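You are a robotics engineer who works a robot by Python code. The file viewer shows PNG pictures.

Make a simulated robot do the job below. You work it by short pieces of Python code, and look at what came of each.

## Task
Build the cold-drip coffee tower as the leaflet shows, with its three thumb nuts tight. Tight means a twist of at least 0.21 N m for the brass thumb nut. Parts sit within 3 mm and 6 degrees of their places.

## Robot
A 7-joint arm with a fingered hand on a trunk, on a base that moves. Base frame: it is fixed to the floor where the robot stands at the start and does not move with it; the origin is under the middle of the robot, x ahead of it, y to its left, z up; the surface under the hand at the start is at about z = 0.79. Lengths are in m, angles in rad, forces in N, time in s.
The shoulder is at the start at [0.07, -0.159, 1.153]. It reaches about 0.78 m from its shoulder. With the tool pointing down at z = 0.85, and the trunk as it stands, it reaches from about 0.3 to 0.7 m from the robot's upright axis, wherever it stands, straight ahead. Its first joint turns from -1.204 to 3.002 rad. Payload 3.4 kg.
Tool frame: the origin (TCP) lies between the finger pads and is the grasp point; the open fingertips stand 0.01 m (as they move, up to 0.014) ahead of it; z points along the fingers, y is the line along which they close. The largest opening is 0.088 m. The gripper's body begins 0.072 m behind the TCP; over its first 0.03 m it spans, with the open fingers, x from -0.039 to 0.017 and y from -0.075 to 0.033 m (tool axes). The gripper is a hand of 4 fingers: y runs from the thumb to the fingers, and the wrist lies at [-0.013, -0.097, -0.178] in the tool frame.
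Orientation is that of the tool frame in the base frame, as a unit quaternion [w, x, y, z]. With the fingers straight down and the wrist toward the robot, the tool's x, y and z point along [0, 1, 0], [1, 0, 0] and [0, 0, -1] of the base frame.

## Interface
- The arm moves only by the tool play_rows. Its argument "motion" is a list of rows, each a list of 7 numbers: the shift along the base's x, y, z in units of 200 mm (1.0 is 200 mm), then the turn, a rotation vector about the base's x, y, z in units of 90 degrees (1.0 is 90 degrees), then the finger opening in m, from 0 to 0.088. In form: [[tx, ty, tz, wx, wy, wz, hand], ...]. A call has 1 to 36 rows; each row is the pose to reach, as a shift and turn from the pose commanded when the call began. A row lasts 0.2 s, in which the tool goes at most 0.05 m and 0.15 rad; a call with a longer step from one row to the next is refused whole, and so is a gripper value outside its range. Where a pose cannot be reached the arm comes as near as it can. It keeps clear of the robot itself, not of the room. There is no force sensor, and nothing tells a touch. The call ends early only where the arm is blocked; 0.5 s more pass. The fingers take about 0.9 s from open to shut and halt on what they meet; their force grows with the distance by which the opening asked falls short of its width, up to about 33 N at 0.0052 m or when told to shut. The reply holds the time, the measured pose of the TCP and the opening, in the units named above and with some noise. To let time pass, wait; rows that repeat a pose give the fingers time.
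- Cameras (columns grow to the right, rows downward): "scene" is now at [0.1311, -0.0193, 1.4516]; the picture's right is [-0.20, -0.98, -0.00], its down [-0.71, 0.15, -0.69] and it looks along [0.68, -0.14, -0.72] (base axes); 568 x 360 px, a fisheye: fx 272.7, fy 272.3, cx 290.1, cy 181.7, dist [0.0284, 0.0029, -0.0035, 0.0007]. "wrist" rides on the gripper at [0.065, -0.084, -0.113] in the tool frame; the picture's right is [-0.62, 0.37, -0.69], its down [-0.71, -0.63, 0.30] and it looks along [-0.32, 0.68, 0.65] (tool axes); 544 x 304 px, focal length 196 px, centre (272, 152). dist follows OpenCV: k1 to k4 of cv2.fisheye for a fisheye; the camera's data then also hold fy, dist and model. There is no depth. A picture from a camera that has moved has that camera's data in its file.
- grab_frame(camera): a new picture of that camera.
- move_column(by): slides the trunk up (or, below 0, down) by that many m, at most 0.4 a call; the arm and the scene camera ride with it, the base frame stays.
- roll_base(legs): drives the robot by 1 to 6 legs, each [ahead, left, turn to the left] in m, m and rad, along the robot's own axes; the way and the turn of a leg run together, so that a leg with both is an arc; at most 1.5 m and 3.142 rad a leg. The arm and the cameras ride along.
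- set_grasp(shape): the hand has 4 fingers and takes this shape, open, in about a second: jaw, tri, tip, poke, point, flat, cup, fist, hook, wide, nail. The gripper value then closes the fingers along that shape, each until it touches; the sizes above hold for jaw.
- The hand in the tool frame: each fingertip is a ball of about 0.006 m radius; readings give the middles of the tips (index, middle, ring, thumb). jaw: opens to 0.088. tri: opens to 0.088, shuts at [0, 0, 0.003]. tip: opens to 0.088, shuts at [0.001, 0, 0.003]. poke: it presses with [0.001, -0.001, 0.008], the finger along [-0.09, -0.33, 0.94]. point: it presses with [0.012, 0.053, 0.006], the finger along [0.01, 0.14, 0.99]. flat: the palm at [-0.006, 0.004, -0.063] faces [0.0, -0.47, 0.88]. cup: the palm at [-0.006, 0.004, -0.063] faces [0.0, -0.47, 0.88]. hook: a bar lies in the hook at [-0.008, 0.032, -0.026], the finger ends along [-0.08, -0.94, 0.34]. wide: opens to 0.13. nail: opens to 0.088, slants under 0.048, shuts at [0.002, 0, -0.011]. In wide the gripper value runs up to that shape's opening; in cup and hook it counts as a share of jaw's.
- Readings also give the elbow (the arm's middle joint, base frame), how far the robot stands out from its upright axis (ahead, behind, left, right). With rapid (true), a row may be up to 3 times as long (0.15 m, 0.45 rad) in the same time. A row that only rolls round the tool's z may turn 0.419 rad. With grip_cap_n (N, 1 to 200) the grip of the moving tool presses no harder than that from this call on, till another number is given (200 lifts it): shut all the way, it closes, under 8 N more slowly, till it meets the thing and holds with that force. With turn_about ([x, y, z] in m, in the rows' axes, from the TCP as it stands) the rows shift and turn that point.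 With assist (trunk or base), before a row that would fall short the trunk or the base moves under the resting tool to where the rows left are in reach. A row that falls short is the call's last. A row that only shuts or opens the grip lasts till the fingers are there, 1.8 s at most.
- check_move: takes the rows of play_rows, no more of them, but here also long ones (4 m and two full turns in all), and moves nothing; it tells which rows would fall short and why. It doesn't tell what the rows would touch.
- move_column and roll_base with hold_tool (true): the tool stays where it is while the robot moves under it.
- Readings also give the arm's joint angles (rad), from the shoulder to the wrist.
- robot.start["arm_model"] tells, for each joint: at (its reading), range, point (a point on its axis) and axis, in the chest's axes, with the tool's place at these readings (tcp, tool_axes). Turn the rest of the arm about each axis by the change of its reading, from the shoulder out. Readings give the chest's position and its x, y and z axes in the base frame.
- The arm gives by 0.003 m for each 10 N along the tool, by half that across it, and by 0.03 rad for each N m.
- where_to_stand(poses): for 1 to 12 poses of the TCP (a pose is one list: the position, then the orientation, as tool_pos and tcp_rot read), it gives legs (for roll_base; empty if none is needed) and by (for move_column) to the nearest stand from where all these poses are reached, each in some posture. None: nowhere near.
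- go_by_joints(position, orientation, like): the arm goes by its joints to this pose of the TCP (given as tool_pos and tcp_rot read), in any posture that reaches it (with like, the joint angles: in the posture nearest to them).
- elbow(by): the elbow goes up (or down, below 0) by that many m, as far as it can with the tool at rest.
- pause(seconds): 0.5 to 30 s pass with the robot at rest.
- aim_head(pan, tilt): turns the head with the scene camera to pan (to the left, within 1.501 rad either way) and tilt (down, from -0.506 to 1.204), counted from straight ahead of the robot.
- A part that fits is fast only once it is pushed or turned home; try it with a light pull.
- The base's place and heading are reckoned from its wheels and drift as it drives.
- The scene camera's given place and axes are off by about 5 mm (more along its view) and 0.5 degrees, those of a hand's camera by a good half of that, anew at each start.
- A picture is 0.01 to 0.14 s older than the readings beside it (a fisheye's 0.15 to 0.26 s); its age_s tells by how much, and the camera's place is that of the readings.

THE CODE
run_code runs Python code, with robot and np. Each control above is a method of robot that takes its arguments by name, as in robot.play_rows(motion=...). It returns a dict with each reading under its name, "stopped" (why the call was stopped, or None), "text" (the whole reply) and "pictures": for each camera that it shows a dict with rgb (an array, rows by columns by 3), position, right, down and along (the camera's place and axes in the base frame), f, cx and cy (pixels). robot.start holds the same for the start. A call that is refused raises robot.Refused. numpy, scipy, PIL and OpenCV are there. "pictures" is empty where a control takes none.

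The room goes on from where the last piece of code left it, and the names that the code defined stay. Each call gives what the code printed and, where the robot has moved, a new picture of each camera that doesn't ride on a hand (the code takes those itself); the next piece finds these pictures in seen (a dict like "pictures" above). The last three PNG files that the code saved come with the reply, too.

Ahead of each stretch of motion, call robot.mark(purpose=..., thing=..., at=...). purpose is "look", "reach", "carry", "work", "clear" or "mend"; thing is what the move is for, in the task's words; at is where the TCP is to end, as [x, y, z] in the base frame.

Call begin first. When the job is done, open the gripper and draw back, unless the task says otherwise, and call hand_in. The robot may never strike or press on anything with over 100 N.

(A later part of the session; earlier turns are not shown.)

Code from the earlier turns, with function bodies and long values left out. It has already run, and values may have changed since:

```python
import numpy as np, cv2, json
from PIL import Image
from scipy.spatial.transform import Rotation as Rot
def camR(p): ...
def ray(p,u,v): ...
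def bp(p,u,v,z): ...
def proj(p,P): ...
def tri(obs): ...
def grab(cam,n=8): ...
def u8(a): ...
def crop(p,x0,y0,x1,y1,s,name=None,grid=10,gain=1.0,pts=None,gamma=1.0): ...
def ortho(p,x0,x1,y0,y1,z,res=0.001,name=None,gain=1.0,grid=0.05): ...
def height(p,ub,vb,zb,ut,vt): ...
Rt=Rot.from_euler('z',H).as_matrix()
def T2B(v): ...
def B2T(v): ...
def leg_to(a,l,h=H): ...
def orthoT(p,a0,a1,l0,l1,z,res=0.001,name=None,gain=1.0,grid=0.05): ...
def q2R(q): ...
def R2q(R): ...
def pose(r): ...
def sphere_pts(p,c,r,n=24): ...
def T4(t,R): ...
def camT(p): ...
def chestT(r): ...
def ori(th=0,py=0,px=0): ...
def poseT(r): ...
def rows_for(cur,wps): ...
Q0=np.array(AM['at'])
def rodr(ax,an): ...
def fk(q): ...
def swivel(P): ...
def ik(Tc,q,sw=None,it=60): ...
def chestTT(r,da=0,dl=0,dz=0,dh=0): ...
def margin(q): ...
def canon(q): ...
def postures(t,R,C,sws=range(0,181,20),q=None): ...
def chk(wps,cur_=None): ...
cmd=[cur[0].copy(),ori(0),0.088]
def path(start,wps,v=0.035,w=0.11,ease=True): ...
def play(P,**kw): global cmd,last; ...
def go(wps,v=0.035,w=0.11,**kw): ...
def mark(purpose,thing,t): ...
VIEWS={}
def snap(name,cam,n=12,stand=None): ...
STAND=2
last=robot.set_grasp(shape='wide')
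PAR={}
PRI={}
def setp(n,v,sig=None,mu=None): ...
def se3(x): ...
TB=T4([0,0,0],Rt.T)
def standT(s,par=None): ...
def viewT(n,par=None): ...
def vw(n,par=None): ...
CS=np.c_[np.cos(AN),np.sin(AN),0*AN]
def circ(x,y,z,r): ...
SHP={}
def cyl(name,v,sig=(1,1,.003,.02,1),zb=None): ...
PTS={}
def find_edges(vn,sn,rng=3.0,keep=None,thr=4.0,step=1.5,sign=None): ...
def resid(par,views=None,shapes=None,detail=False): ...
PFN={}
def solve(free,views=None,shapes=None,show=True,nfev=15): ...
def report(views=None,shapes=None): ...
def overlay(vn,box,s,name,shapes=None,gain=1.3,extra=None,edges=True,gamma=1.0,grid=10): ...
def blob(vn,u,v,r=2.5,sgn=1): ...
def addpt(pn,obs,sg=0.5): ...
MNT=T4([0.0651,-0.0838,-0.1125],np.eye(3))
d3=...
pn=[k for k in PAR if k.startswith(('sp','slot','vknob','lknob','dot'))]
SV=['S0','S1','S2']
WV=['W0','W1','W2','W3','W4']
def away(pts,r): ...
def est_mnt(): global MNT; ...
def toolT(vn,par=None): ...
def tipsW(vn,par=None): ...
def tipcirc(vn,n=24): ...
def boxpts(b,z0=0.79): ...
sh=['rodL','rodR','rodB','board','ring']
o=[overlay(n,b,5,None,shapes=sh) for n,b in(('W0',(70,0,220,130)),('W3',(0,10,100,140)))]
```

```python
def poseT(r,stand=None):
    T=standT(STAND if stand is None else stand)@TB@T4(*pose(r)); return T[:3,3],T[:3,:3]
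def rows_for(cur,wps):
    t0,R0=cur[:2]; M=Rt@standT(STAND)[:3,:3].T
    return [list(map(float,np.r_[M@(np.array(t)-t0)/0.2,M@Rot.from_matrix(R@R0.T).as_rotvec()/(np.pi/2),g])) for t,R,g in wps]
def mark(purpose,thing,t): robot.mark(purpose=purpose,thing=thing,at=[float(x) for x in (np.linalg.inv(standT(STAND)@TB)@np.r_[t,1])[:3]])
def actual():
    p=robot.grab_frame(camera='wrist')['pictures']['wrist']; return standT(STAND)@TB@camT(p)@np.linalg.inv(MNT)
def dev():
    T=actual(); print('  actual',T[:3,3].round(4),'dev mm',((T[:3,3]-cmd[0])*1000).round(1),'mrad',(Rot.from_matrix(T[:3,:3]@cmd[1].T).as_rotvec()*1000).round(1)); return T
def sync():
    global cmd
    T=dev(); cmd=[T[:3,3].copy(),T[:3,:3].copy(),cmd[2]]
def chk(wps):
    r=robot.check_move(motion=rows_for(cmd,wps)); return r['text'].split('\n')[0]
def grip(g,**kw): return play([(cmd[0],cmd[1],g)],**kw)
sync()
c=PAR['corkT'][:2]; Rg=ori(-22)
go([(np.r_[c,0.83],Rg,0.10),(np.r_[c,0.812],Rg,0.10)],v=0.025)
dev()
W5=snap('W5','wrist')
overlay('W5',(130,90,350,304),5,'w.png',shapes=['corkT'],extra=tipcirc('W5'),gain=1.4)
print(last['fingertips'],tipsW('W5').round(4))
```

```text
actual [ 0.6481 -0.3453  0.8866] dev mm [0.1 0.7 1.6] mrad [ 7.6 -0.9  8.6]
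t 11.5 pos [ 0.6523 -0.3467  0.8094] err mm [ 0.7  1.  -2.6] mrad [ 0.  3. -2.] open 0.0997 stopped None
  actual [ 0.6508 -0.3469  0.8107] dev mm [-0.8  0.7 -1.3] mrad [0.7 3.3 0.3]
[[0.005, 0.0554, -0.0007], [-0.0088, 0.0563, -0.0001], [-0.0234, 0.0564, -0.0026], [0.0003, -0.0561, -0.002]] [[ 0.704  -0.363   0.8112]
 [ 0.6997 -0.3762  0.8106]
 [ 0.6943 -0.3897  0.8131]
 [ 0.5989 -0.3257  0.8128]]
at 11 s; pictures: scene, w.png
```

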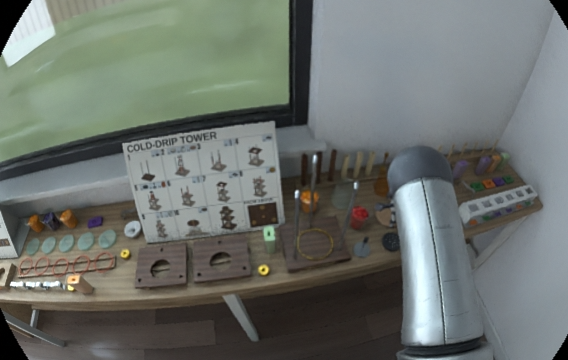

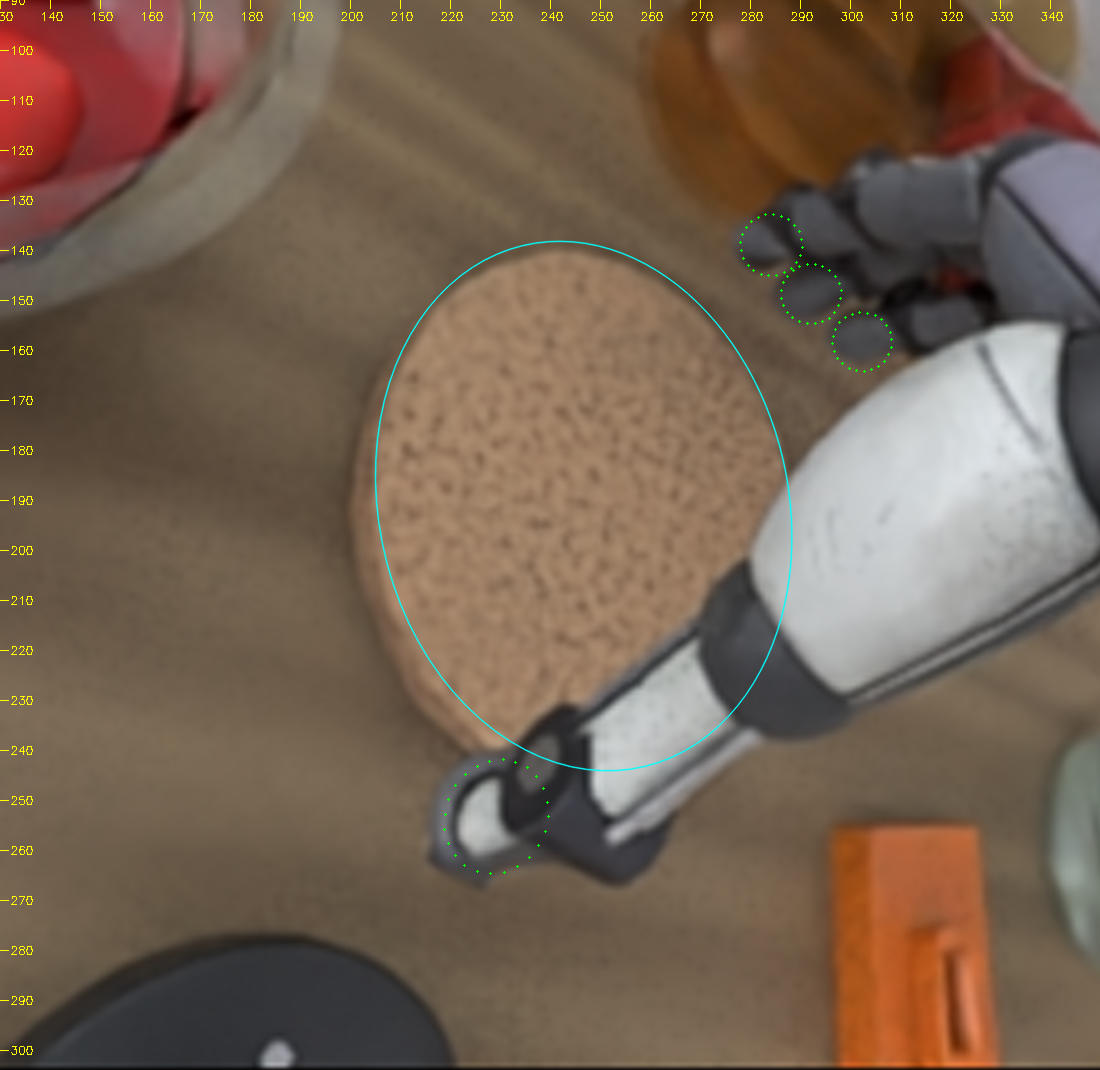

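```python
def handmask(vn):
    # rough outline of the open hand in the wrist picture
    poly=np.array([(270,150),(276,125),(300,112),(340,110),(544,140),(544,304),(380,304),(345,220),(300,245),(265,272),(212,272),(212,240),(228,232),(240,224),(265,208),(276,192),(292,170)],np.float32)
    return lambda e,n: np.array([cv2.pointPolygonTest(poly,(float(x),float(y)),False)<0 for x,y in e])
setp('corkZ',[0.79]); SHP['cork']=(['corkT','corkZ'],lambda par:np.r_[circ(*par['corkT']),circ(*par['corkT'][:2],par['corkZ'][0],par['corkT'][3])])
setp('n_W5',[0]*6,[.0004]*3+[.0012]*3)
hm=handmask('W5')
for rng in (3.5,2):
    find_edges('W5','cork',rng,sign=(-1,-0.6,-0.5),keep=hm); find_edges('W5','sieve',5 if rng>3 else 2,sign=(1,0.7,0.3))
    solve(['m_wrist','m_scene','st0','st1','corkT','corkZ','sieve','tdisc','ring']+pn+['n_'+v for v in WV+['W5']],show=['m_wrist','corkT','corkZ','sieve','tdisc','ring']+['n_'+v for v in WV+['W5']] if rng<3 else False)
report(views=['W3','W4','W5'])
overlay('W5',(130,90,350,304),5,'w.png',shapes=['corkT','cork','sieve'],extra=tipcirc('W5'),gain=1.4)
```

```text
m_wrist [-0.0014  0.0013 -0.0009 -0.0022  0.0006 -0.0028] sd [2.  2.  2.1 2.4 2.2 2.6]
corkT [ 0.6521 -0.3485  0.7944  0.0437] sd [1.9 1.9 2.1 0.1]
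corkZ [0.7893] sd [2.1]
sieve [ 0.5586 -0.312   0.7914  0.8007  0.0294] sd [2.  2.  2.  2.1 0.1]
tdisc [ 0.5607 -0.2194  0.789   0.7909  0.0235] sd [2.1 2.1 3.  2.1 0.1]
ring [ 0.5989 -0.0923  0.8103  0.0494] sd [2.3 2.2 2.2 0.2]
n_W0 [ 0.0001 -0.0002 -0.0003  0.0013 -0.0006  0.0009] sd [0.4 0.4 0.4 1.  0.9 1. ]
n_W1 [ 0.0001 -0.0003  0.0005  0.0006  0.0017  0.0006] sd [0.3 0.3 0.3 1.  0.9 1. ]
n_W2 [ 0.      0.0002 -0.0002 -0.0005 -0.     -0.0003] sd [0.3 0.3 0.3 0.9 0.9 0.9]
n_W3 [ 0.0004  0.0003 -0.0004 -0.0001  0.0003 -0.0011] sd [0.3 0.3 0.3 0.9 1.  1. ]
n_W4 [-0.0002  0.0009 -0.     -0.0023 -0.0007 -0.0003] sd [0.3 0.3 0.3 1.  1.1 1. ]
n_W5 [-0.0004 -0.0007  0.0004  0.0009 -0.0006  0.0001] sd [0.3 0.3 0.3 1.1 1.1 1.1]
cost 311 n 2429
('W3', 'corkT') 120 mean -0.03 mad 0.10; ('W3', 'sieve') 127 mean -0.11 mad 0.25; ('W3', 'tdisc') 71 mean 0.08 mad 0.12; ('W4', 'corkT') 163 mean 0.00 mad 0.15; ('W4', 'sieve') 99 mean -0.01 mad 0.12; ('W5', 'cork') 109 mean 0.16 mad 0.30; ('W5', 'sieve') 72 mean -0.00 mad 0.12; ('W3', 'sp4') 2 [-0.1  0.1]; ('W3', 'sp5') 2 [-0.3  0.6]; ('W4', 'sp5') 2 [ 0.1 -0.5]; ('W3', 'sp6') 2 [-0.   0.3]; ('W4', 'sp6') 2 [ 0.  -0.3]; ('W3', 'slot') 2 [-0.6  0.2]; ('W3', 'vknob') 2 [-0.2  0.1]; ('W4', 'vknob') 2 [0.2 0.1];
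at 11 s; pictures: w.png
```

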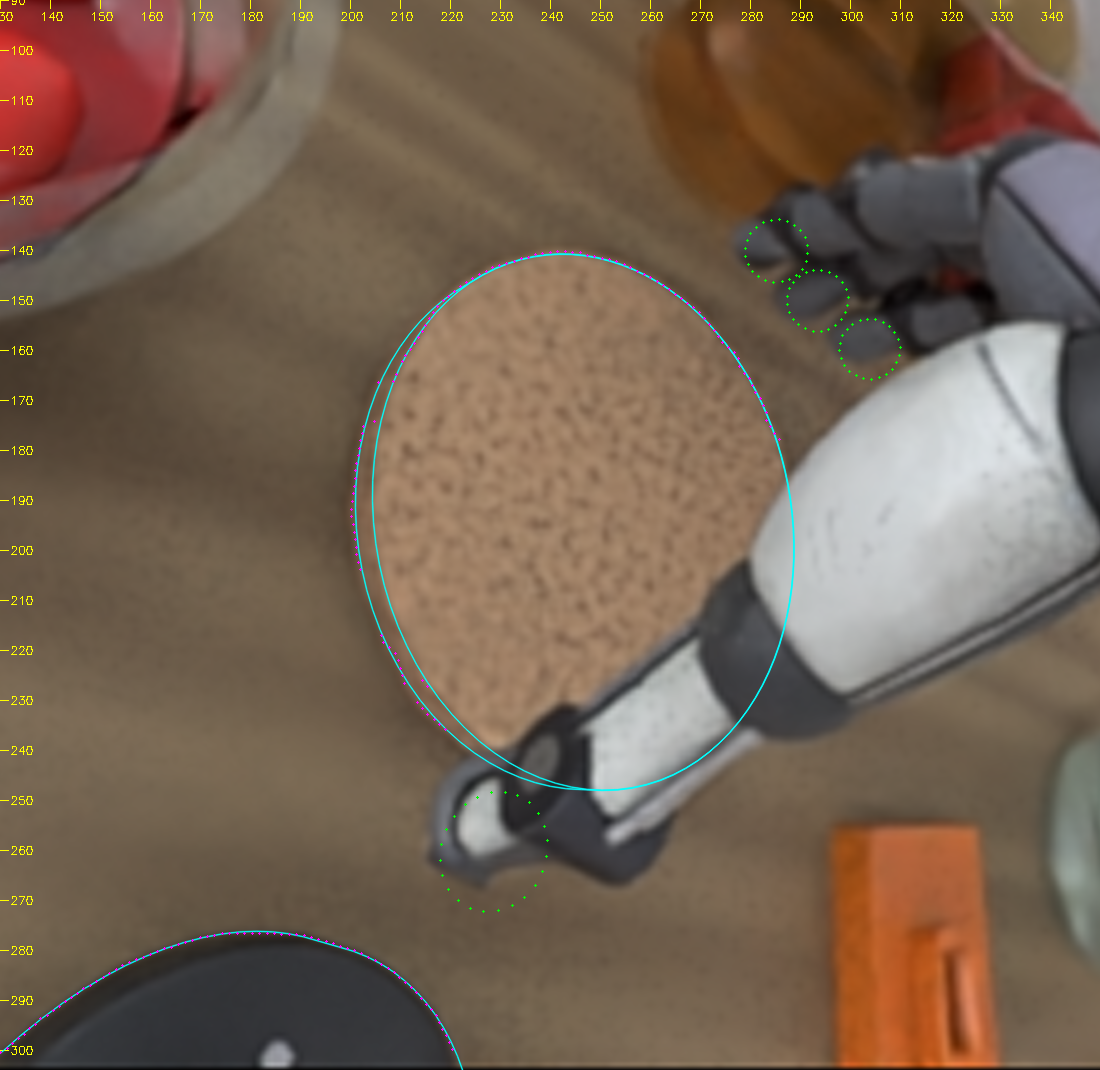

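```python
def toolT(vn,par=None):
    par=PAR if par is None else par; p=VIEWS[vn]
    if p['cam']=='wrist': return viewT(vn,par)@np.linalg.inv(MNT@se3(par['m_wrist']))
    if 'W'+vn[1:] in VIEWS: return toolT('W'+vn[1:],par)
    return standT(p['stand'],par)@TB@T4(*pose(p['r']))
for i in range(4): PFN['tip%d'%i]=(lambda par,vn,i=i: tipsW(vn,par)[i])
for vn,L in(('W5',[(283.5,138.7),(291.2,149),(302,158.2),(227.5,253.5)]),('W2',[(279,143.5),(287.2,154.3),(298,162.3),(230.3,243.5)]),('W4',[(285.3,136),(293,147),(304.7,155.7),(226,258.5)])):
    for i,q in enumerate(L): PTS[vn,'tip%d'%i]=(np.array(q),1.2 if i<3 else 2.0)
WV=['W0','W1','W2','W3','W4','W5']
def mixT(Ts,w):
    w=np.array(w,float)/np.sum(w); return T4(sum(a*T[:3,3] for a,T in zip(w,Ts)),Rot.from_matrix([T[:3,:3] for T in Ts]).mean(w).as_matrix())
est_mnt()
Mj=mixT([np.linalg.inv(chestT(VIEWS[v]['r'])@fk(VIEWS[v]['r']['joint angles'])[0])@camT(VIEWS[v]) for v in WV],[1]*6)
base=['m_wrist','m_scene','st0','st1','corkT','corkZ','sieve','tdisc','ring']+pn
for w in([1,1e-6,1e-6],[1e-6,1,1e-6],[1e-6,1e-6,1],[1,1,1e-6],[1,1,1]):
    for v in WV:
        p=VIEWS[v]; p['T0']=TB@mixT([camT(p),T4(*pose(p['r']))@MNT,chestT(p['r'])@fk(p['r']['joint angles'])[0]@Mj],w); PAR['n_'+v][:]=0
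    print(w); solve(base,show=['m_wrist','corkT'],nfev=6)
```

```text
[1, 1e-06, 1e-06]
m_wrist [-0.0005  0.001  -0.0051 -0.0042  0.0003 -0.0049] sd [0.4 0.4 1.  1.1 0.7 1.5]
corkT [ 0.6504 -0.3478  0.7962  0.0438] sd [0.5 0.7 0.8 0.1]
cost 819 n 2417
[1e-06, 1, 1e-06]
m_wrist [-0.0001  0.0011 -0.002  -0.0071  0.0001 -0.003 ] sd [0.4 0.4 1.  1.1 0.7 1.5]
corkT [ 0.6517 -0.3492  0.7942  0.0439] sd [0.5 0.7 0.8 0.1]
cost 674 n 2417
[1e-06, 1e-06, 1]
m_wrist [-0.001   0.0031 -0.0053  0.0056  0.0019 -0.0148] sd [0.4 0.4 1.1 1.1 0.7 1.5]
corkT [ 0.649  -0.3477  0.798   0.0436] sd [0.5 0.7 0.8 0.1]
cost 434 n 2417
[1, 1, 1e-06]
m_wrist [-0.0003  0.001  -0.0034 -0.0062 -0.0001 -0.0036] sd [0.4 0.4 1.  1.1 0.7 1.5]
corkT [ 0.6511 -0.3485  0.7951  0.0439] sd [0.5 0.7 0.8 0.1]
cost 521 n 2417
[1, 1, 1]
m_wrist [-0.0005  0.0017 -0.004  -0.0023  0.0005 -0.0071] sd [0.4 0.4 1.  1.1 0.7 1.5]
corkT [ 0.6504 -0.3482  0.7961  0.0438] sd [0.5 0.7 0.8 0.1]
cost 438 n 2417
at 11 s; pictures: none, as the robot has not moved
```

```python
def bestcam(p,r):
    return TB@mixT([camT(p),T4(*pose(r))@MNT,chestT(r)@fk(r['joint angles'])[0]@Mj],[1,1,1])
def actual():
    p=robot.grab_frame(camera='wrist')['pictures']['wrist']; return standT(STAND)@bestcam(p,last)@np.linalg.inv(MNT)
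def snap(name,cam=None,n=12):
    cam=cam or ('wrist' if name[0]=='W' else 'scene')
    p=grab(cam,n if cam=='wrist' else 4); del p['raw']; p['cam']=cam; p['stand']=STAND; p['r']=dict(last); p['cmd']=list(cmd); VIEWS[name]=p
    if cam=='wrist': p['T0']=bestcam(p,last)
    setp('n_'+name,[0]*6,[.0004]*3+[.0012]*3)
    return p
sync()
c=PAR['corkT'][:2]+0.001*Rg[:2,0]
go([(np.r_[c,0.7982],Rg,0.097)],v=0.006); dev()
grip(0.07,grip_cap_n=12); dev(); print(last['fingertips'])
snap('W6')
mark('carry','cork mat',[0.597,-0.091,0.82])
go([(np.r_[c,0.83],Rg,0.07)],v=0.01); dev(); print(last['fingertips'])
snap('W7')
o=[overlay(n,(150,90,350,304),4,None,shapes=['corkT'],extra=tipcirc(n),gain=1.4) for n in('W6','W7')]
Image.fromarray(np.hstack(o)).save('w.png')
```

```text
actual [ 0.6517 -0.347   0.81  ] dev mm [ 0.1  0.6 -2. ] mrad [ 0.6  2.9 -1.1]
t 12.4 pos [ 0.6501 -0.3459  0.7989] err mm [-0.7  1.4  0.7] mrad [ 3.  3. -2.] open 0.0953 stopped None
  actual [ 0.651  -0.3465  0.7988] dev mm [0.2 0.8 0.6] mrad [ 2.4  2.4 -1. ]
t 13.8 pos [ 0.6517 -0.3462  0.8007] err mm [0.9 1.1 2.5] mrad [-1.  1. -2.] open 0.0788 stopped None
  actual [ 0.6517 -0.3466  0.8005] dev mm [0.9 0.7 2.3] mrad [-0.8  2.4 -1.5]
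[[0.0063, 0.0414, 0.0032], [-0.0088, 0.0428, 0.0033], [-0.0235, 0.0395, 0.0004], [0.0005, -0.0496, 0.0015]]
t 15.2 pos [ 0.6515 -0.3476  0.8319] err mm [ 0.7 -0.2  1.9] mrad [-0. -3. -1.] open 0.0685 stopped None
  actual [ 0.6508 -0.3478  0.8314] dev mm [ 0.1 -0.5  1.4] mrad [-0.1 -2.6 -0.5]
[[0.0053, 0.0413, 0.0027], [-0.0087, 0.0405, 0.0029], [-0.0237, 0.0408, 0.0], [0.0002, -0.0423, 0.0019]]
at 15 s; pictures: scene, w.png
```

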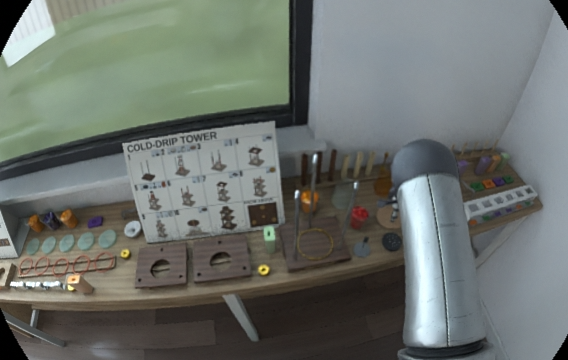

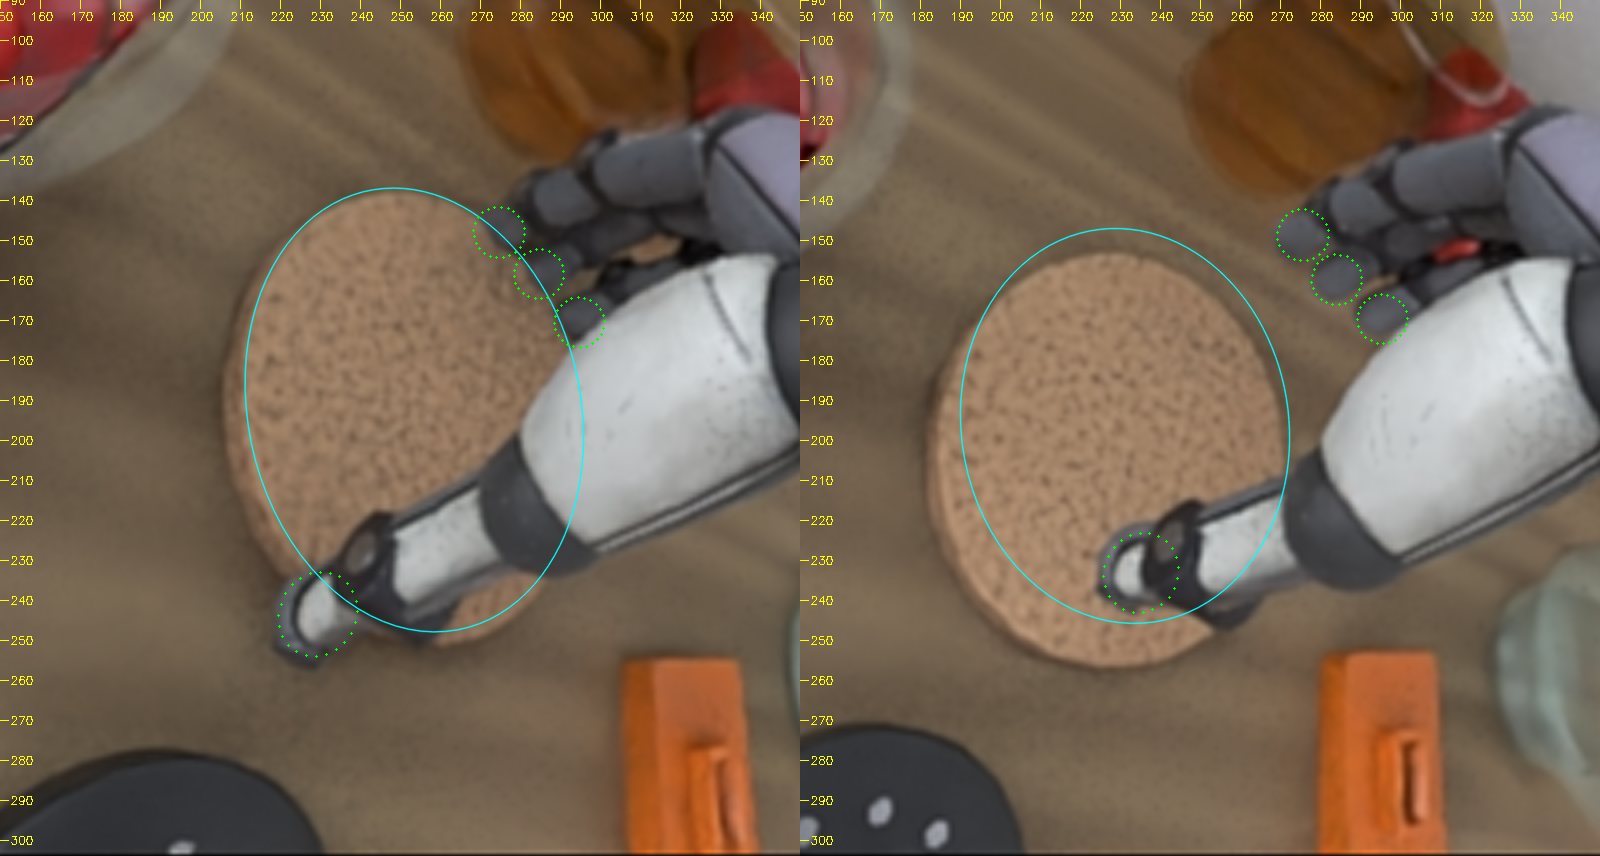

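```python
def orthoW(vn,a0,a1,l0,l1,z,res=0.0005,par=None):
    p=vw(vn,par); xs=np.arange(a1,a0,-res); ys=np.arange(l1,l0,-res)
    X,Y=np.meshgrid(xs,ys,indexing='ij'); uv=proj(p,np.stack([X,Y,np.full_like(X,z)],-1)).astype(np.float32)
    return cv2.remap(p['rgb'].astype(np.float32),uv[...,0],uv[...,1],cv2.INTER_CUBIC)
def orthoS(vn,a0,a1,l0,l1,z,res=0.0005,name=None,gain=1.3,grid=0.02,gamma=1):
    o=u8(255*np.clip(orthoW(vn,a0,a1,l0,l1,z,res)*gain/255,0,1)**gamma).copy()
    if grid:
        for x in np.arange(np.ceil(a0/grid)*grid,a1,grid):
            r=int(round((a1-x)/res)); cv2.putText(o,'%.2f'%x,(2,r+4),0,0.38,(255,255,0),1)
            for y in np.arange(np.ceil(l0/grid)*grid,l1,grid): cv2.circle(o,(int(round((l1-y)/res)),r),1,(0,255,255),-1)
        for y in np.arange(np.ceil(l0/grid)*grid,l1,grid):
            cv2.putText(o,'%.2f'%y,(int(round((l1-y)/res))-15,12),0,0.38,(255,255,0),1)
    if name: Image.fromarray(o).save(name)
    return o
setp('cork2',[0.6455,-0.346,0.7955,0.0438],[1,1,.001,.0002]); setp('cork2Z',[0.79])
SHP['cork2']=(['cork2','cork2Z'],lambda par:np.r_[circ(*par['cork2']),circ(*par['cork2'][:2],par['cork2Z'][0],par['cork2'][3])])
for i,q in enumerate([(276,148.5),(283.5,159.5),(295,168.7),(235,232)]): PTS['W7','tip%d'%i]=(np.array(q),1.2 if i<3 else 2.0)
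for rng in(3,1.5):
    find_edges('W7','cork2',rng,sign=(-1,-0.6,-0.5),keep=lambda e,n:~((e[:,0]>250)&(e[:,1]>205)))
    find_edges('W7','sieve',rng+1,sign=(1,0.7,0.3)); find_edges('W6','sieve',rng+1,sign=(1,0.7,0.3))
    solve(base+['cork2','cork2Z']+['n_'+v for v in WV+['W6','W7']],show=['m_wrist','corkT','corkZ','cork2','cork2Z','sieve','tdisc','ring'] if rng<2 else False,nfev=5)
o=[overlay(n,(175,130,300,270),6,None,shapes=[s],gain=1.5,edges=False) for n,s in(('W5','corkT'),('W7','cork2'))]
Image.fromarray(np.hstack(o)).save('w.png')
o=[orthoS(n,0.58,0.72,-0.42,-0.26,0.79,0.0004,gain=1.5) for n in('W4','W5','W6','W7')]
Image.fromarray(np.hstack(o)).save('o.png')
```

```text
m_wrist [-0.0003  0.0021 -0.0039 -0.0015  0.0006 -0.0038] sd [0.4 0.5 0.9 2.  1.5 2.3]
corkT [ 0.6503 -0.3486  0.7962  0.0438] sd [0.5 0.7 0.8 0.1]
corkZ [0.7912] sd [0.9]
sieve [ 0.5566 -0.3121  0.7931  0.8023  0.0295] sd [0.6 0.7 0.8 0.7 0.1]
tdisc [ 0.5586 -0.2193  0.789   0.7927  0.0236] sd [0.7 0.8 3.  0.9 0.1]
ring [ 0.5967 -0.092   0.8122  0.0495] sd [0.9 0.9 1.1 0.1]
cork2 [ 0.6438 -0.3479  0.7948  0.0437] sd [0.6 0.8 0.8 0.2]
cork2Z [0.7911] sd [1.4]
cost 333 n 2764
at 15 s; pictures: w.png, o.png
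```

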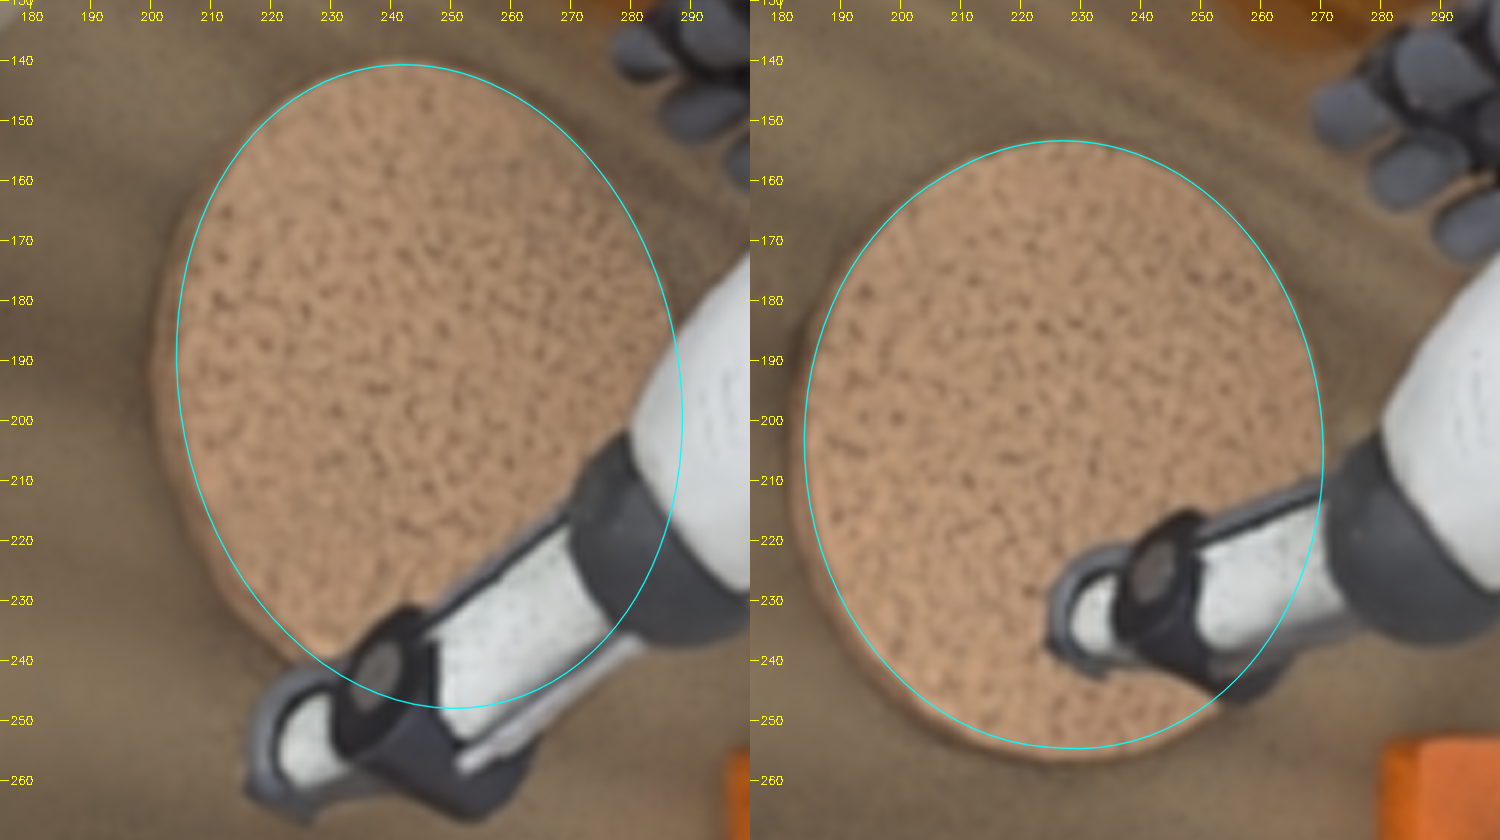

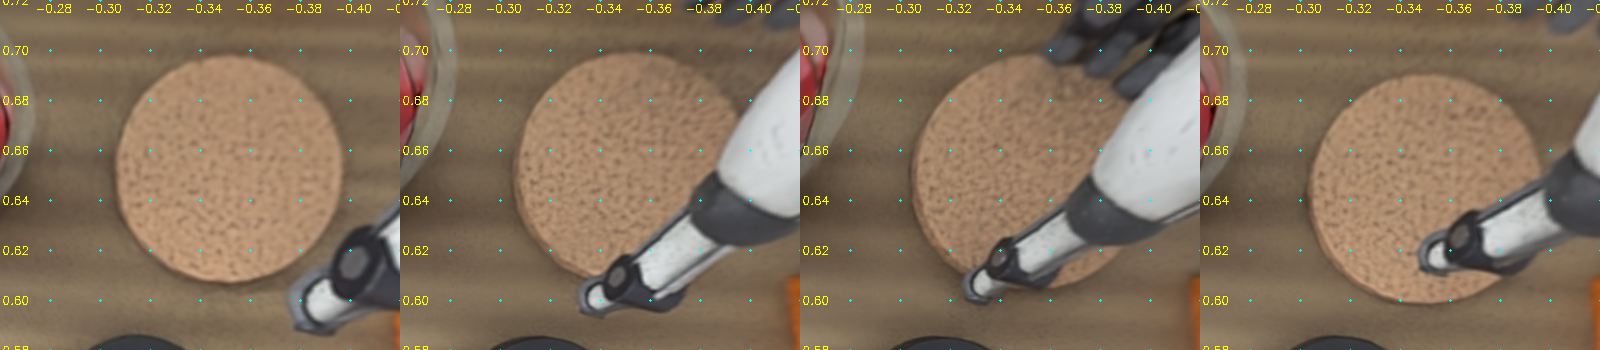

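```python
mark('mend','cork mat',np.r_[PAR['cork2'][:2],0.795])
sync()
c=PAR['cork2'][:2]+0.001*Rg[:2,0]
go([(np.r_[c,0.815],Rg,0.098),(np.r_[c,0.7975],Rg,0.096)],v=0.008,grip_cap_n=200); dev(); print(last['fingertips'])
go([(np.r_[c,0.7935],Rg,0.096)],v=0.004); dev(); print(last['fingertips'])
snap('W8'); overlay('W8',(150,90,350,304),5,'w.png',shapes=['cork2'],extra=tipcirc('W8'),gain=1.4);
```

```text
actual [ 0.6508 -0.3478  0.8314] dev mm [ 0.1 -0.5  1.4] mrad [-0.1 -2.6 -0.5]
t 16.8 pos [ 0.6448 -0.3445  0.7974] err mm [ 0.6  2.4 -0.1] mrad [-0. -3. -1.] open 0.096 stopped None
  actual [ 0.6439 -0.346   0.7976] dev mm [-0.3  1.   0.1] mrad [ 0.1 -2.2 -1. ]
[[0.0043, 0.0538, -0.0004], [-0.0089, 0.0537, 0.0013], [-0.0226, 0.0541, -0.0015], [0.0007, -0.0539, 0.0003]]
t 17.3 pos [ 0.6445 -0.3455  0.7969] err mm [0.3 1.5 3.4] mrad [ -3. -11.  -2.] open 0.0964 stopped None
  actual [ 0.6441 -0.3459  0.7959] dev mm [-0.1  1.1  2.4] mrad [-2.8 -9.9 -2.5]
[[0.0043, 0.0538, -0.0004], [-0.0099, 0.0539, 0.0011], [-0.0226, 0.0541, -0.0015], [0.0012, -0.0538, -0.0009]]
at 17 s; pictures: scene, w.png
```

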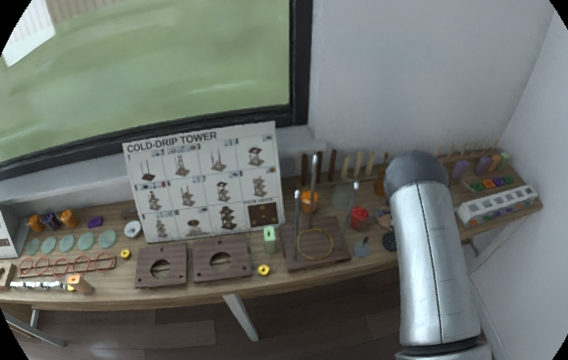

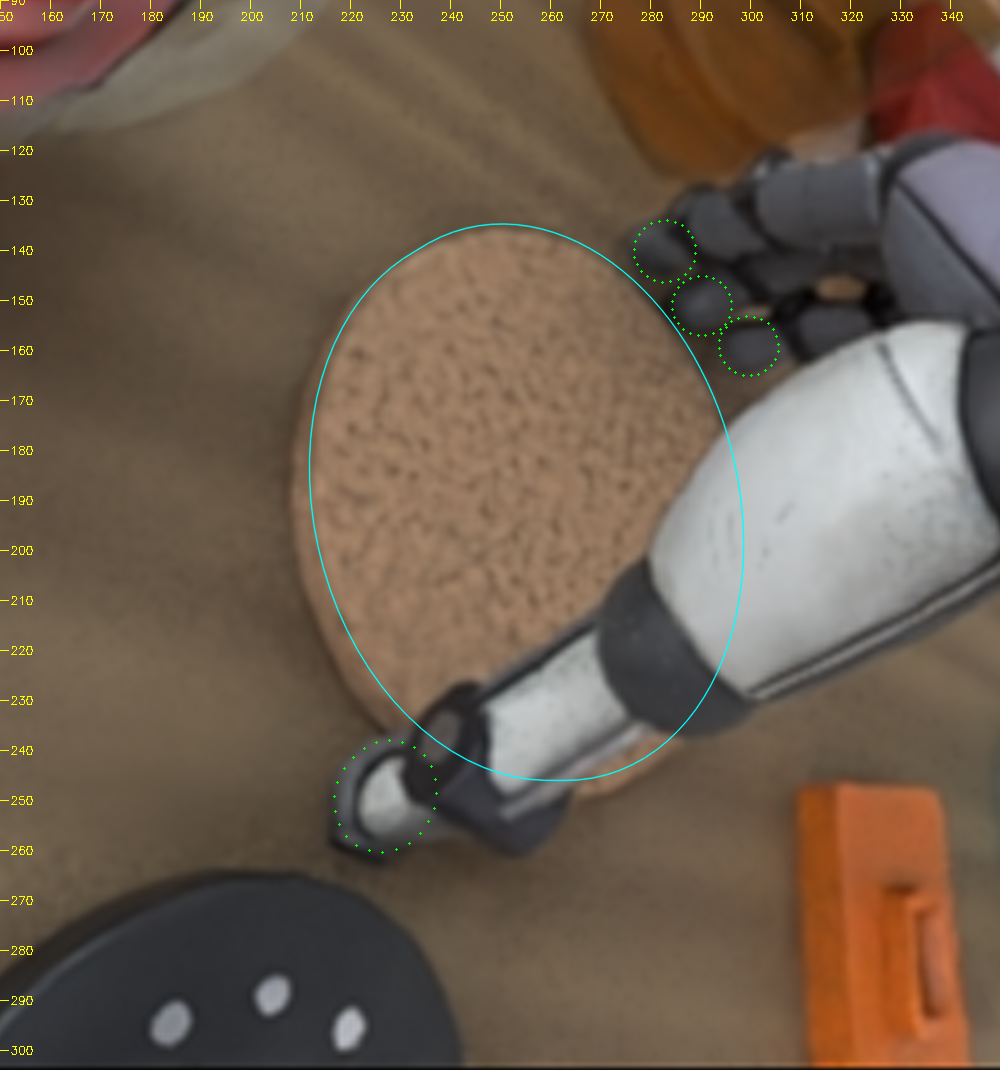

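```python
play([(np.r_[c,0.7955],Rg,0.090)],grip_cap_n=6); dev(); print(last['fingertips'])
grip(0.080,grip_cap_n=6); dev(); print(last['fingertips'])
snap('W9'); overlay('W9',(150,90,350,304),5,'w.png',shapes=['cork2'],extra=tipcirc('W9'),gain=1.4);
```

```text
t 18.0 pos [ 0.6444 -0.3462  0.7975] err mm [0.2 0.8 2. ] mrad [-3. -6.  2.] open 0.0933 stopped None
  actual [ 0.644  -0.3466  0.7969] dev mm [-0.3  0.4  1.4] mrad [-3.1 -6.3  1.3]
[[0.0051, 0.0495, 0.0015], [-0.0082, 0.0525, 0.0018], [-0.0226, 0.0507, -0.0015], [0.0004, -0.0465, 0.0015]]
t 18.6 pos [ 0.6454 -0.3462  0.7992] err mm [1.2 0.7 3.7] mrad [-3. -8. -1.] open 0.0848 stopped None
  actual [ 0.6458 -0.3466  0.7988] dev mm [1.6 0.3 3.3] mrad [-2.4 -9.8  0.1]
[[0.0052, 0.0487, 0.0014], [-0.0102, 0.0509, 0.0028], [-0.0229, 0.0451, 0.0001], [-0.0006, -0.0459, 0.0021]]
at 19 s; pictures: scene, w.png
```

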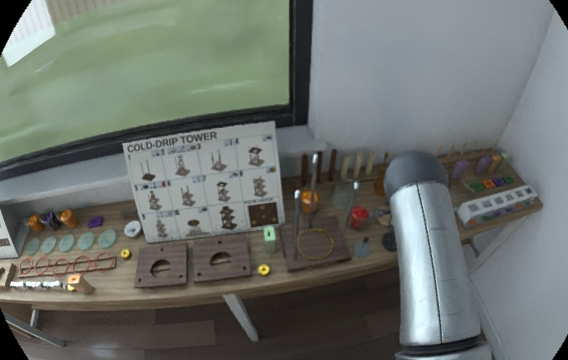

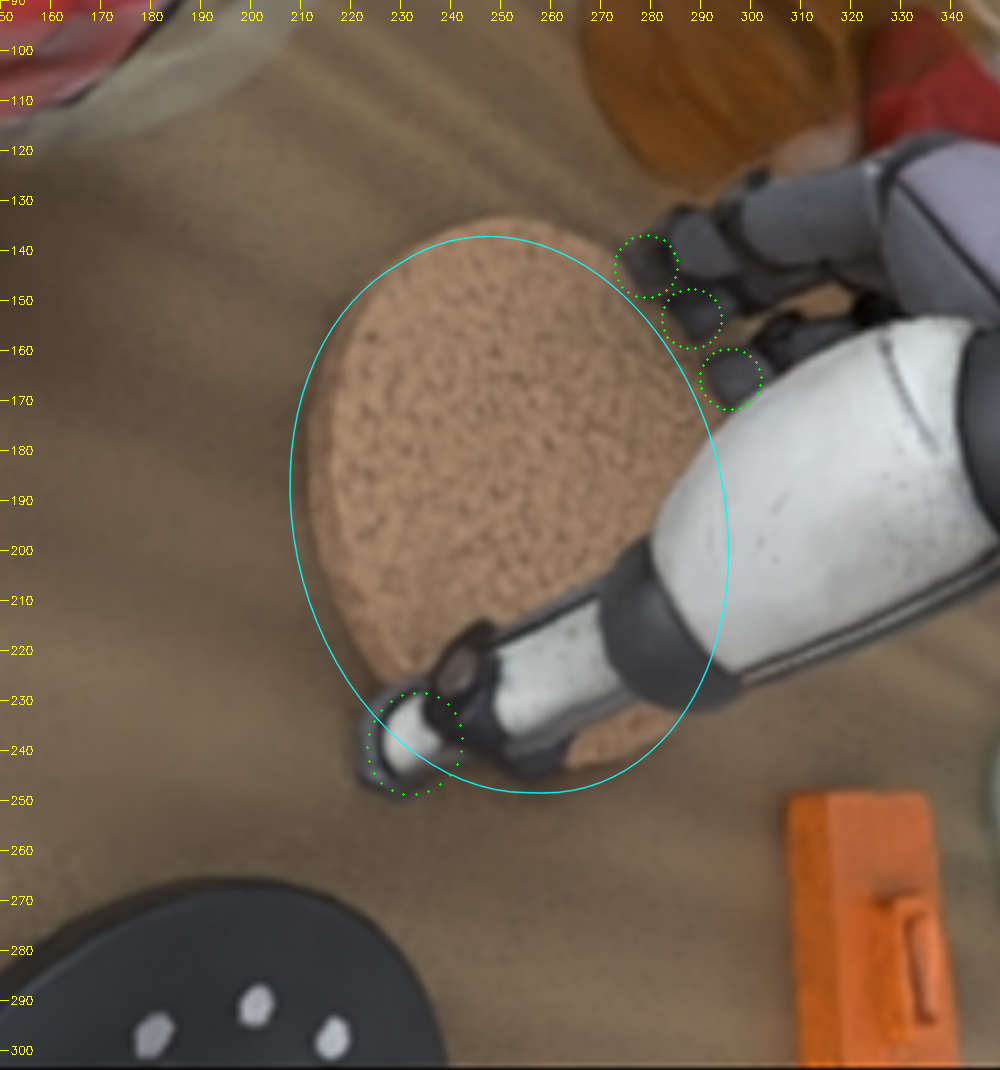

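```python
mark('carry','cork mat',[0.597,-0.091,0.82])
go([(np.r_[c,0.812],Rg,0.080)],v=0.005); dev(); print(last['fingertips'])
snap('W10'); overlay('W10',(150,90,350,304),5,'w.png',shapes=['cork2'],extra=tipcirc('W10'),gain=1.4);
```

```text
t 20.0 pos [ 0.6438 -0.3466  0.8126] err mm [-0.4  0.4  0.6] mrad [-3. -3. -1.] open 0.0837 stopped None
  actual [ 0.6436 -0.3464  0.8117] dev mm [-0.6  0.5 -0.3] mrad [-1.2 -2.9 -1.5]
[[0.0052, 0.0487, 0.0014], [-0.0095, 0.049, 0.003], [-0.0225, 0.0444, 0.0001], [-0.0006, -0.0465, 0.0033]]
at 20 s; pictures: scene, w.png
```

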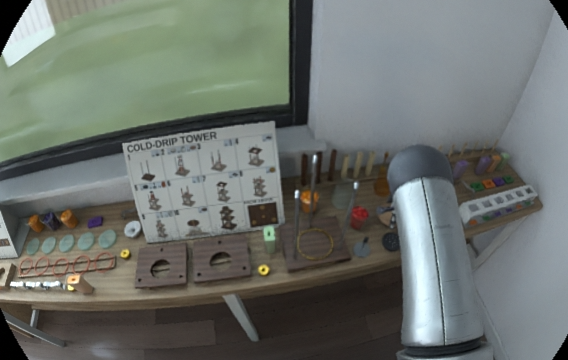

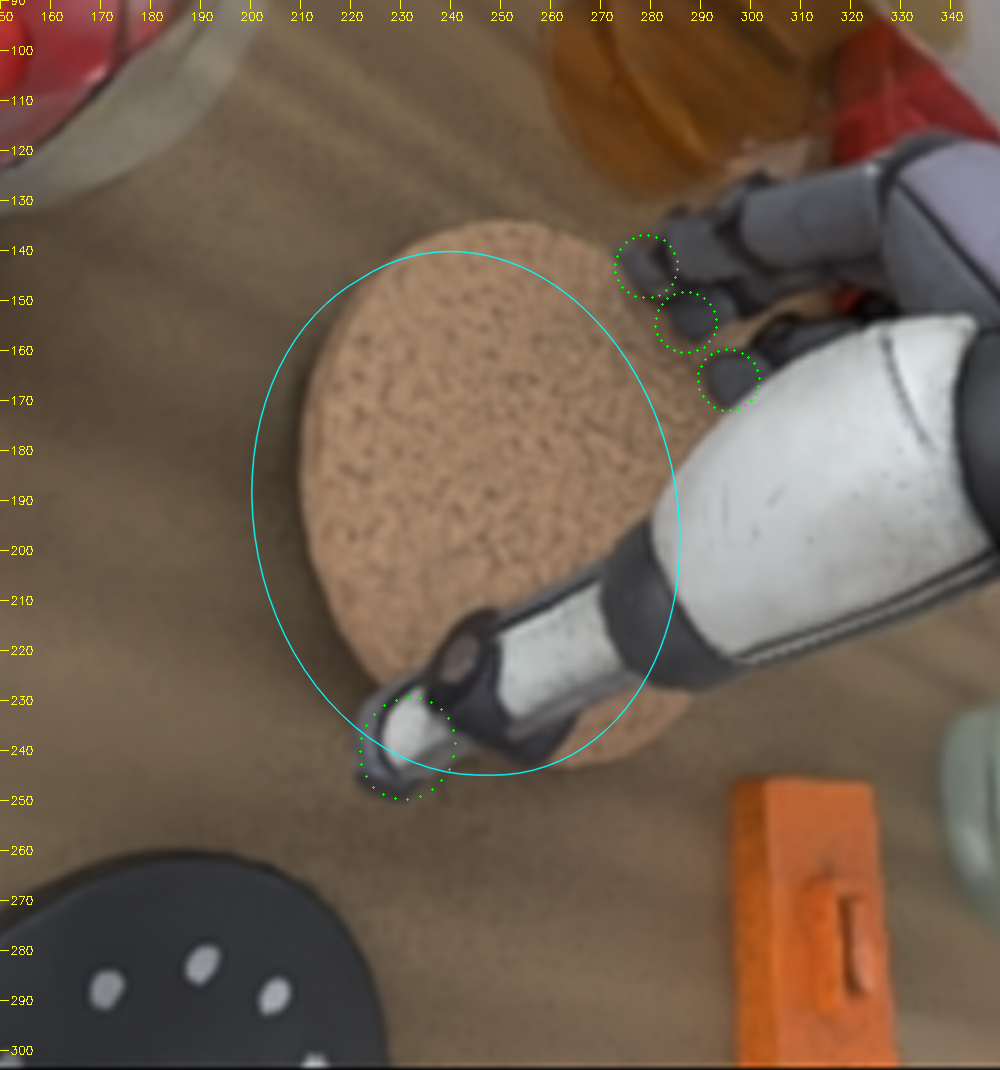

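```python
_viewT=viewT
def viewT(n,par=None):
    par=PAR if par is None else par
    if n[0]=='T': return MNT@se3(par['m_wrist'])
    return _viewT(n,par)
def toolview(vn):
    VIEWS['T'+vn[1:]]=dict(VIEWS[vn]); return 'T'+vn[1:]
def axisT(x):   # x,y,z, tilt about x, tilt about y
    return T4(x[:3],cv2.Rodrigues(np.array([x[3],x[4],0.]))[0])
def xf(T,P): return np.asarray(P)@T[:3,:3].T+T[:3,3]
setp('hcork',[0,0.002,0.0035,0,0],[.01,.01,.002,.04,.04])
SHP['hcork']=(['hcork'],lambda par:xf(axisT(par['hcork']),np.r_[circ(0,0,0,0.0438),circ(0,0,0.005,0.0438)]))
tv=toolview('W10')
kp=lambda e,n:((e[:,0]<270)&(e[:,1]<222))|((e[:,0]>263)&(e[:,1]>229))
for rng in(3,1.5):
    find_edges(tv,'hcork',rng,sign=(-1,-0.6,-0.5),keep=kp); solve(['hcork'],views=[tv],show=rng<2)
overlay(tv,(190,110,330,270),6,'w.png',shapes=['hcork'],gain=1.4)
# rods
PAR['rodL'][:]=[0.564,-0.031,0.807,1.071,0.004]; PAR['rodR'][:]=[0.564,-0.152,0.807,1.071,0.004]; PAR['rodB'][:]=[0.657,-0.092,0.807,1.071,0.004]
for n in('rodL','rodR','rodB'): PRI[n]=(PAR[n].copy(),np.array([1,1,.001,.002,.0005]))
def sides(vn,sn,z0=0.82,z1=1.05):
    x=PAR[sn]; a,b=proj(vw(vn),np.array([[x[0],x[1],z0],[x[0],x[1],z1]])); d=(b-a)/np.linalg.norm(b-a)
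    return lambda e,n:((e-a)@d>0)&((e-b)@d<0)&(abs(n@d)<0.3)
for rng in(1.8,1.2):
    for n in('rodL','rodR','rodB'):
        for v in('S0','S1','S2','W0'): find_edges(v,n,rng,keep=sides(v,n,0.82,1.05 if v[0]=='S' else 0.96),thr=8)
    solve(['rodL','rodR','rodB'],shapes=['rodL','rodR','rodB'],show=rng<1.5)
report(shapes=['rodL','rodR','rodB'])
```

```text
hcork [-0.0018  0.0025  0.0031 -0.0139 -0.0266] sd [ 0.2  0.3  0.3  9.8 13.1]
cost 4 n 114
rodL [ 0.5654 -0.0327  0.807   1.0712  0.0033] sd [0.1 0.1 1.  2.  0.1]
rodR [ 0.5652 -0.1526  0.807   1.0707  0.0041] sd [0.1 0.1 1.  2.  0.1]
rodB [ 0.6563 -0.092   0.807   1.071   0.0038] sd [0.2 0.1 1.  2.  0.1]
cost 314 n 739
('S0', 'rodL') 74 mean 0.01 mad 0.49; ('S1', 'rodL') 59 mean -0.38 mad 0.46; ('S2', 'rodL') 70 mean 0.28 mad 0.50; ('W0', 'rodL') 15 mean 0.01 mad 0.12; ('S0', 'rodR') 55 mean 0.00 mad 0.38; ('S1', 'rodR') 57 mean 0.06 mad 0.49; ('S2', 'rodR') 51 mean -0.10 mad 0.47; ('W0', 'rodR') 58 mean -0.06 mad 0.31; ('S0', 'rodB') 80 mean 0.06 mad 0.26; ('S1', 'rodB') 65 mean -0.01 mad 0.26; ('S2', 'rodB') 74 mean 0.19 mad 0.25; ('W0', 'rodB') 66 mean -0.10 mad 0.20;
at 20 s; pictures: w.png
```

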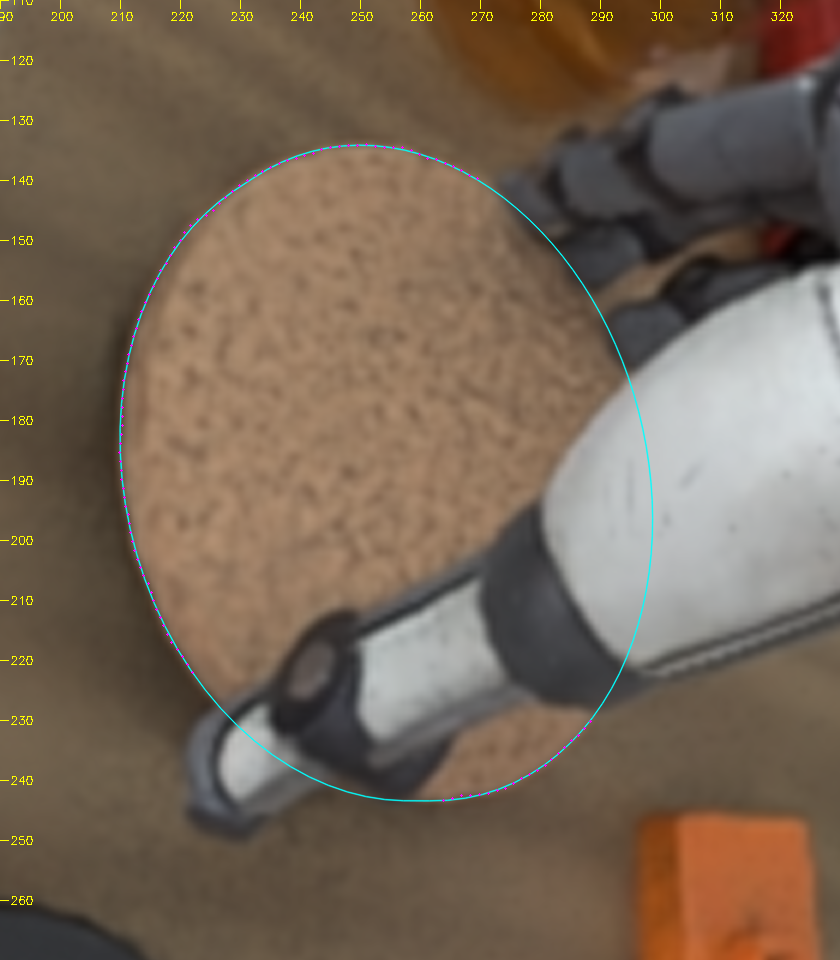

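```python
T_,P_,AX_=fk(Q0); Ti=np.linalg.inv(T_); WRI=xf(Ti,P_[5]); AX7=Ti[:3,:3]@AX_[6]; print(WRI,AX7)
e1=np.array([1.,0,0]); e2=np.cross(AX7,e1)
def fl(s,r): return WRI+AX7*s+r*(np.outer(CS[:,0],e1)+np.outer(CS[:,1],e2))
p=vw('T10'); o=crop(p,250,60,544,304,4,gain=1.8)
for s,r,col in((0.07,0.04,(255,0,0)),(0.08,0.04,(0,255,0)),(0.09,0.04,(0,255,255)),(0.08,0.032,(255,0,255)),(0.09,0.032,(255,255,0))):
    X=fl(s,r); X=X[(X-p['position'])@p['along']>0.005]
    for q in proj(p,X):
        if abs(q).max()<2000: cv2.circle(o,tuple(np.round((q-[250,60])*4).astype(int).tolist()),2,col,-1)
Image.fromarray(o).save('w.png')
```

```text
[-0.01259944 -0.09681903 -0.1778618 ] [-2.32335100e-05  6.01789459e-01  7.98654773e-01]
at 20 s; pictures: w.png
```

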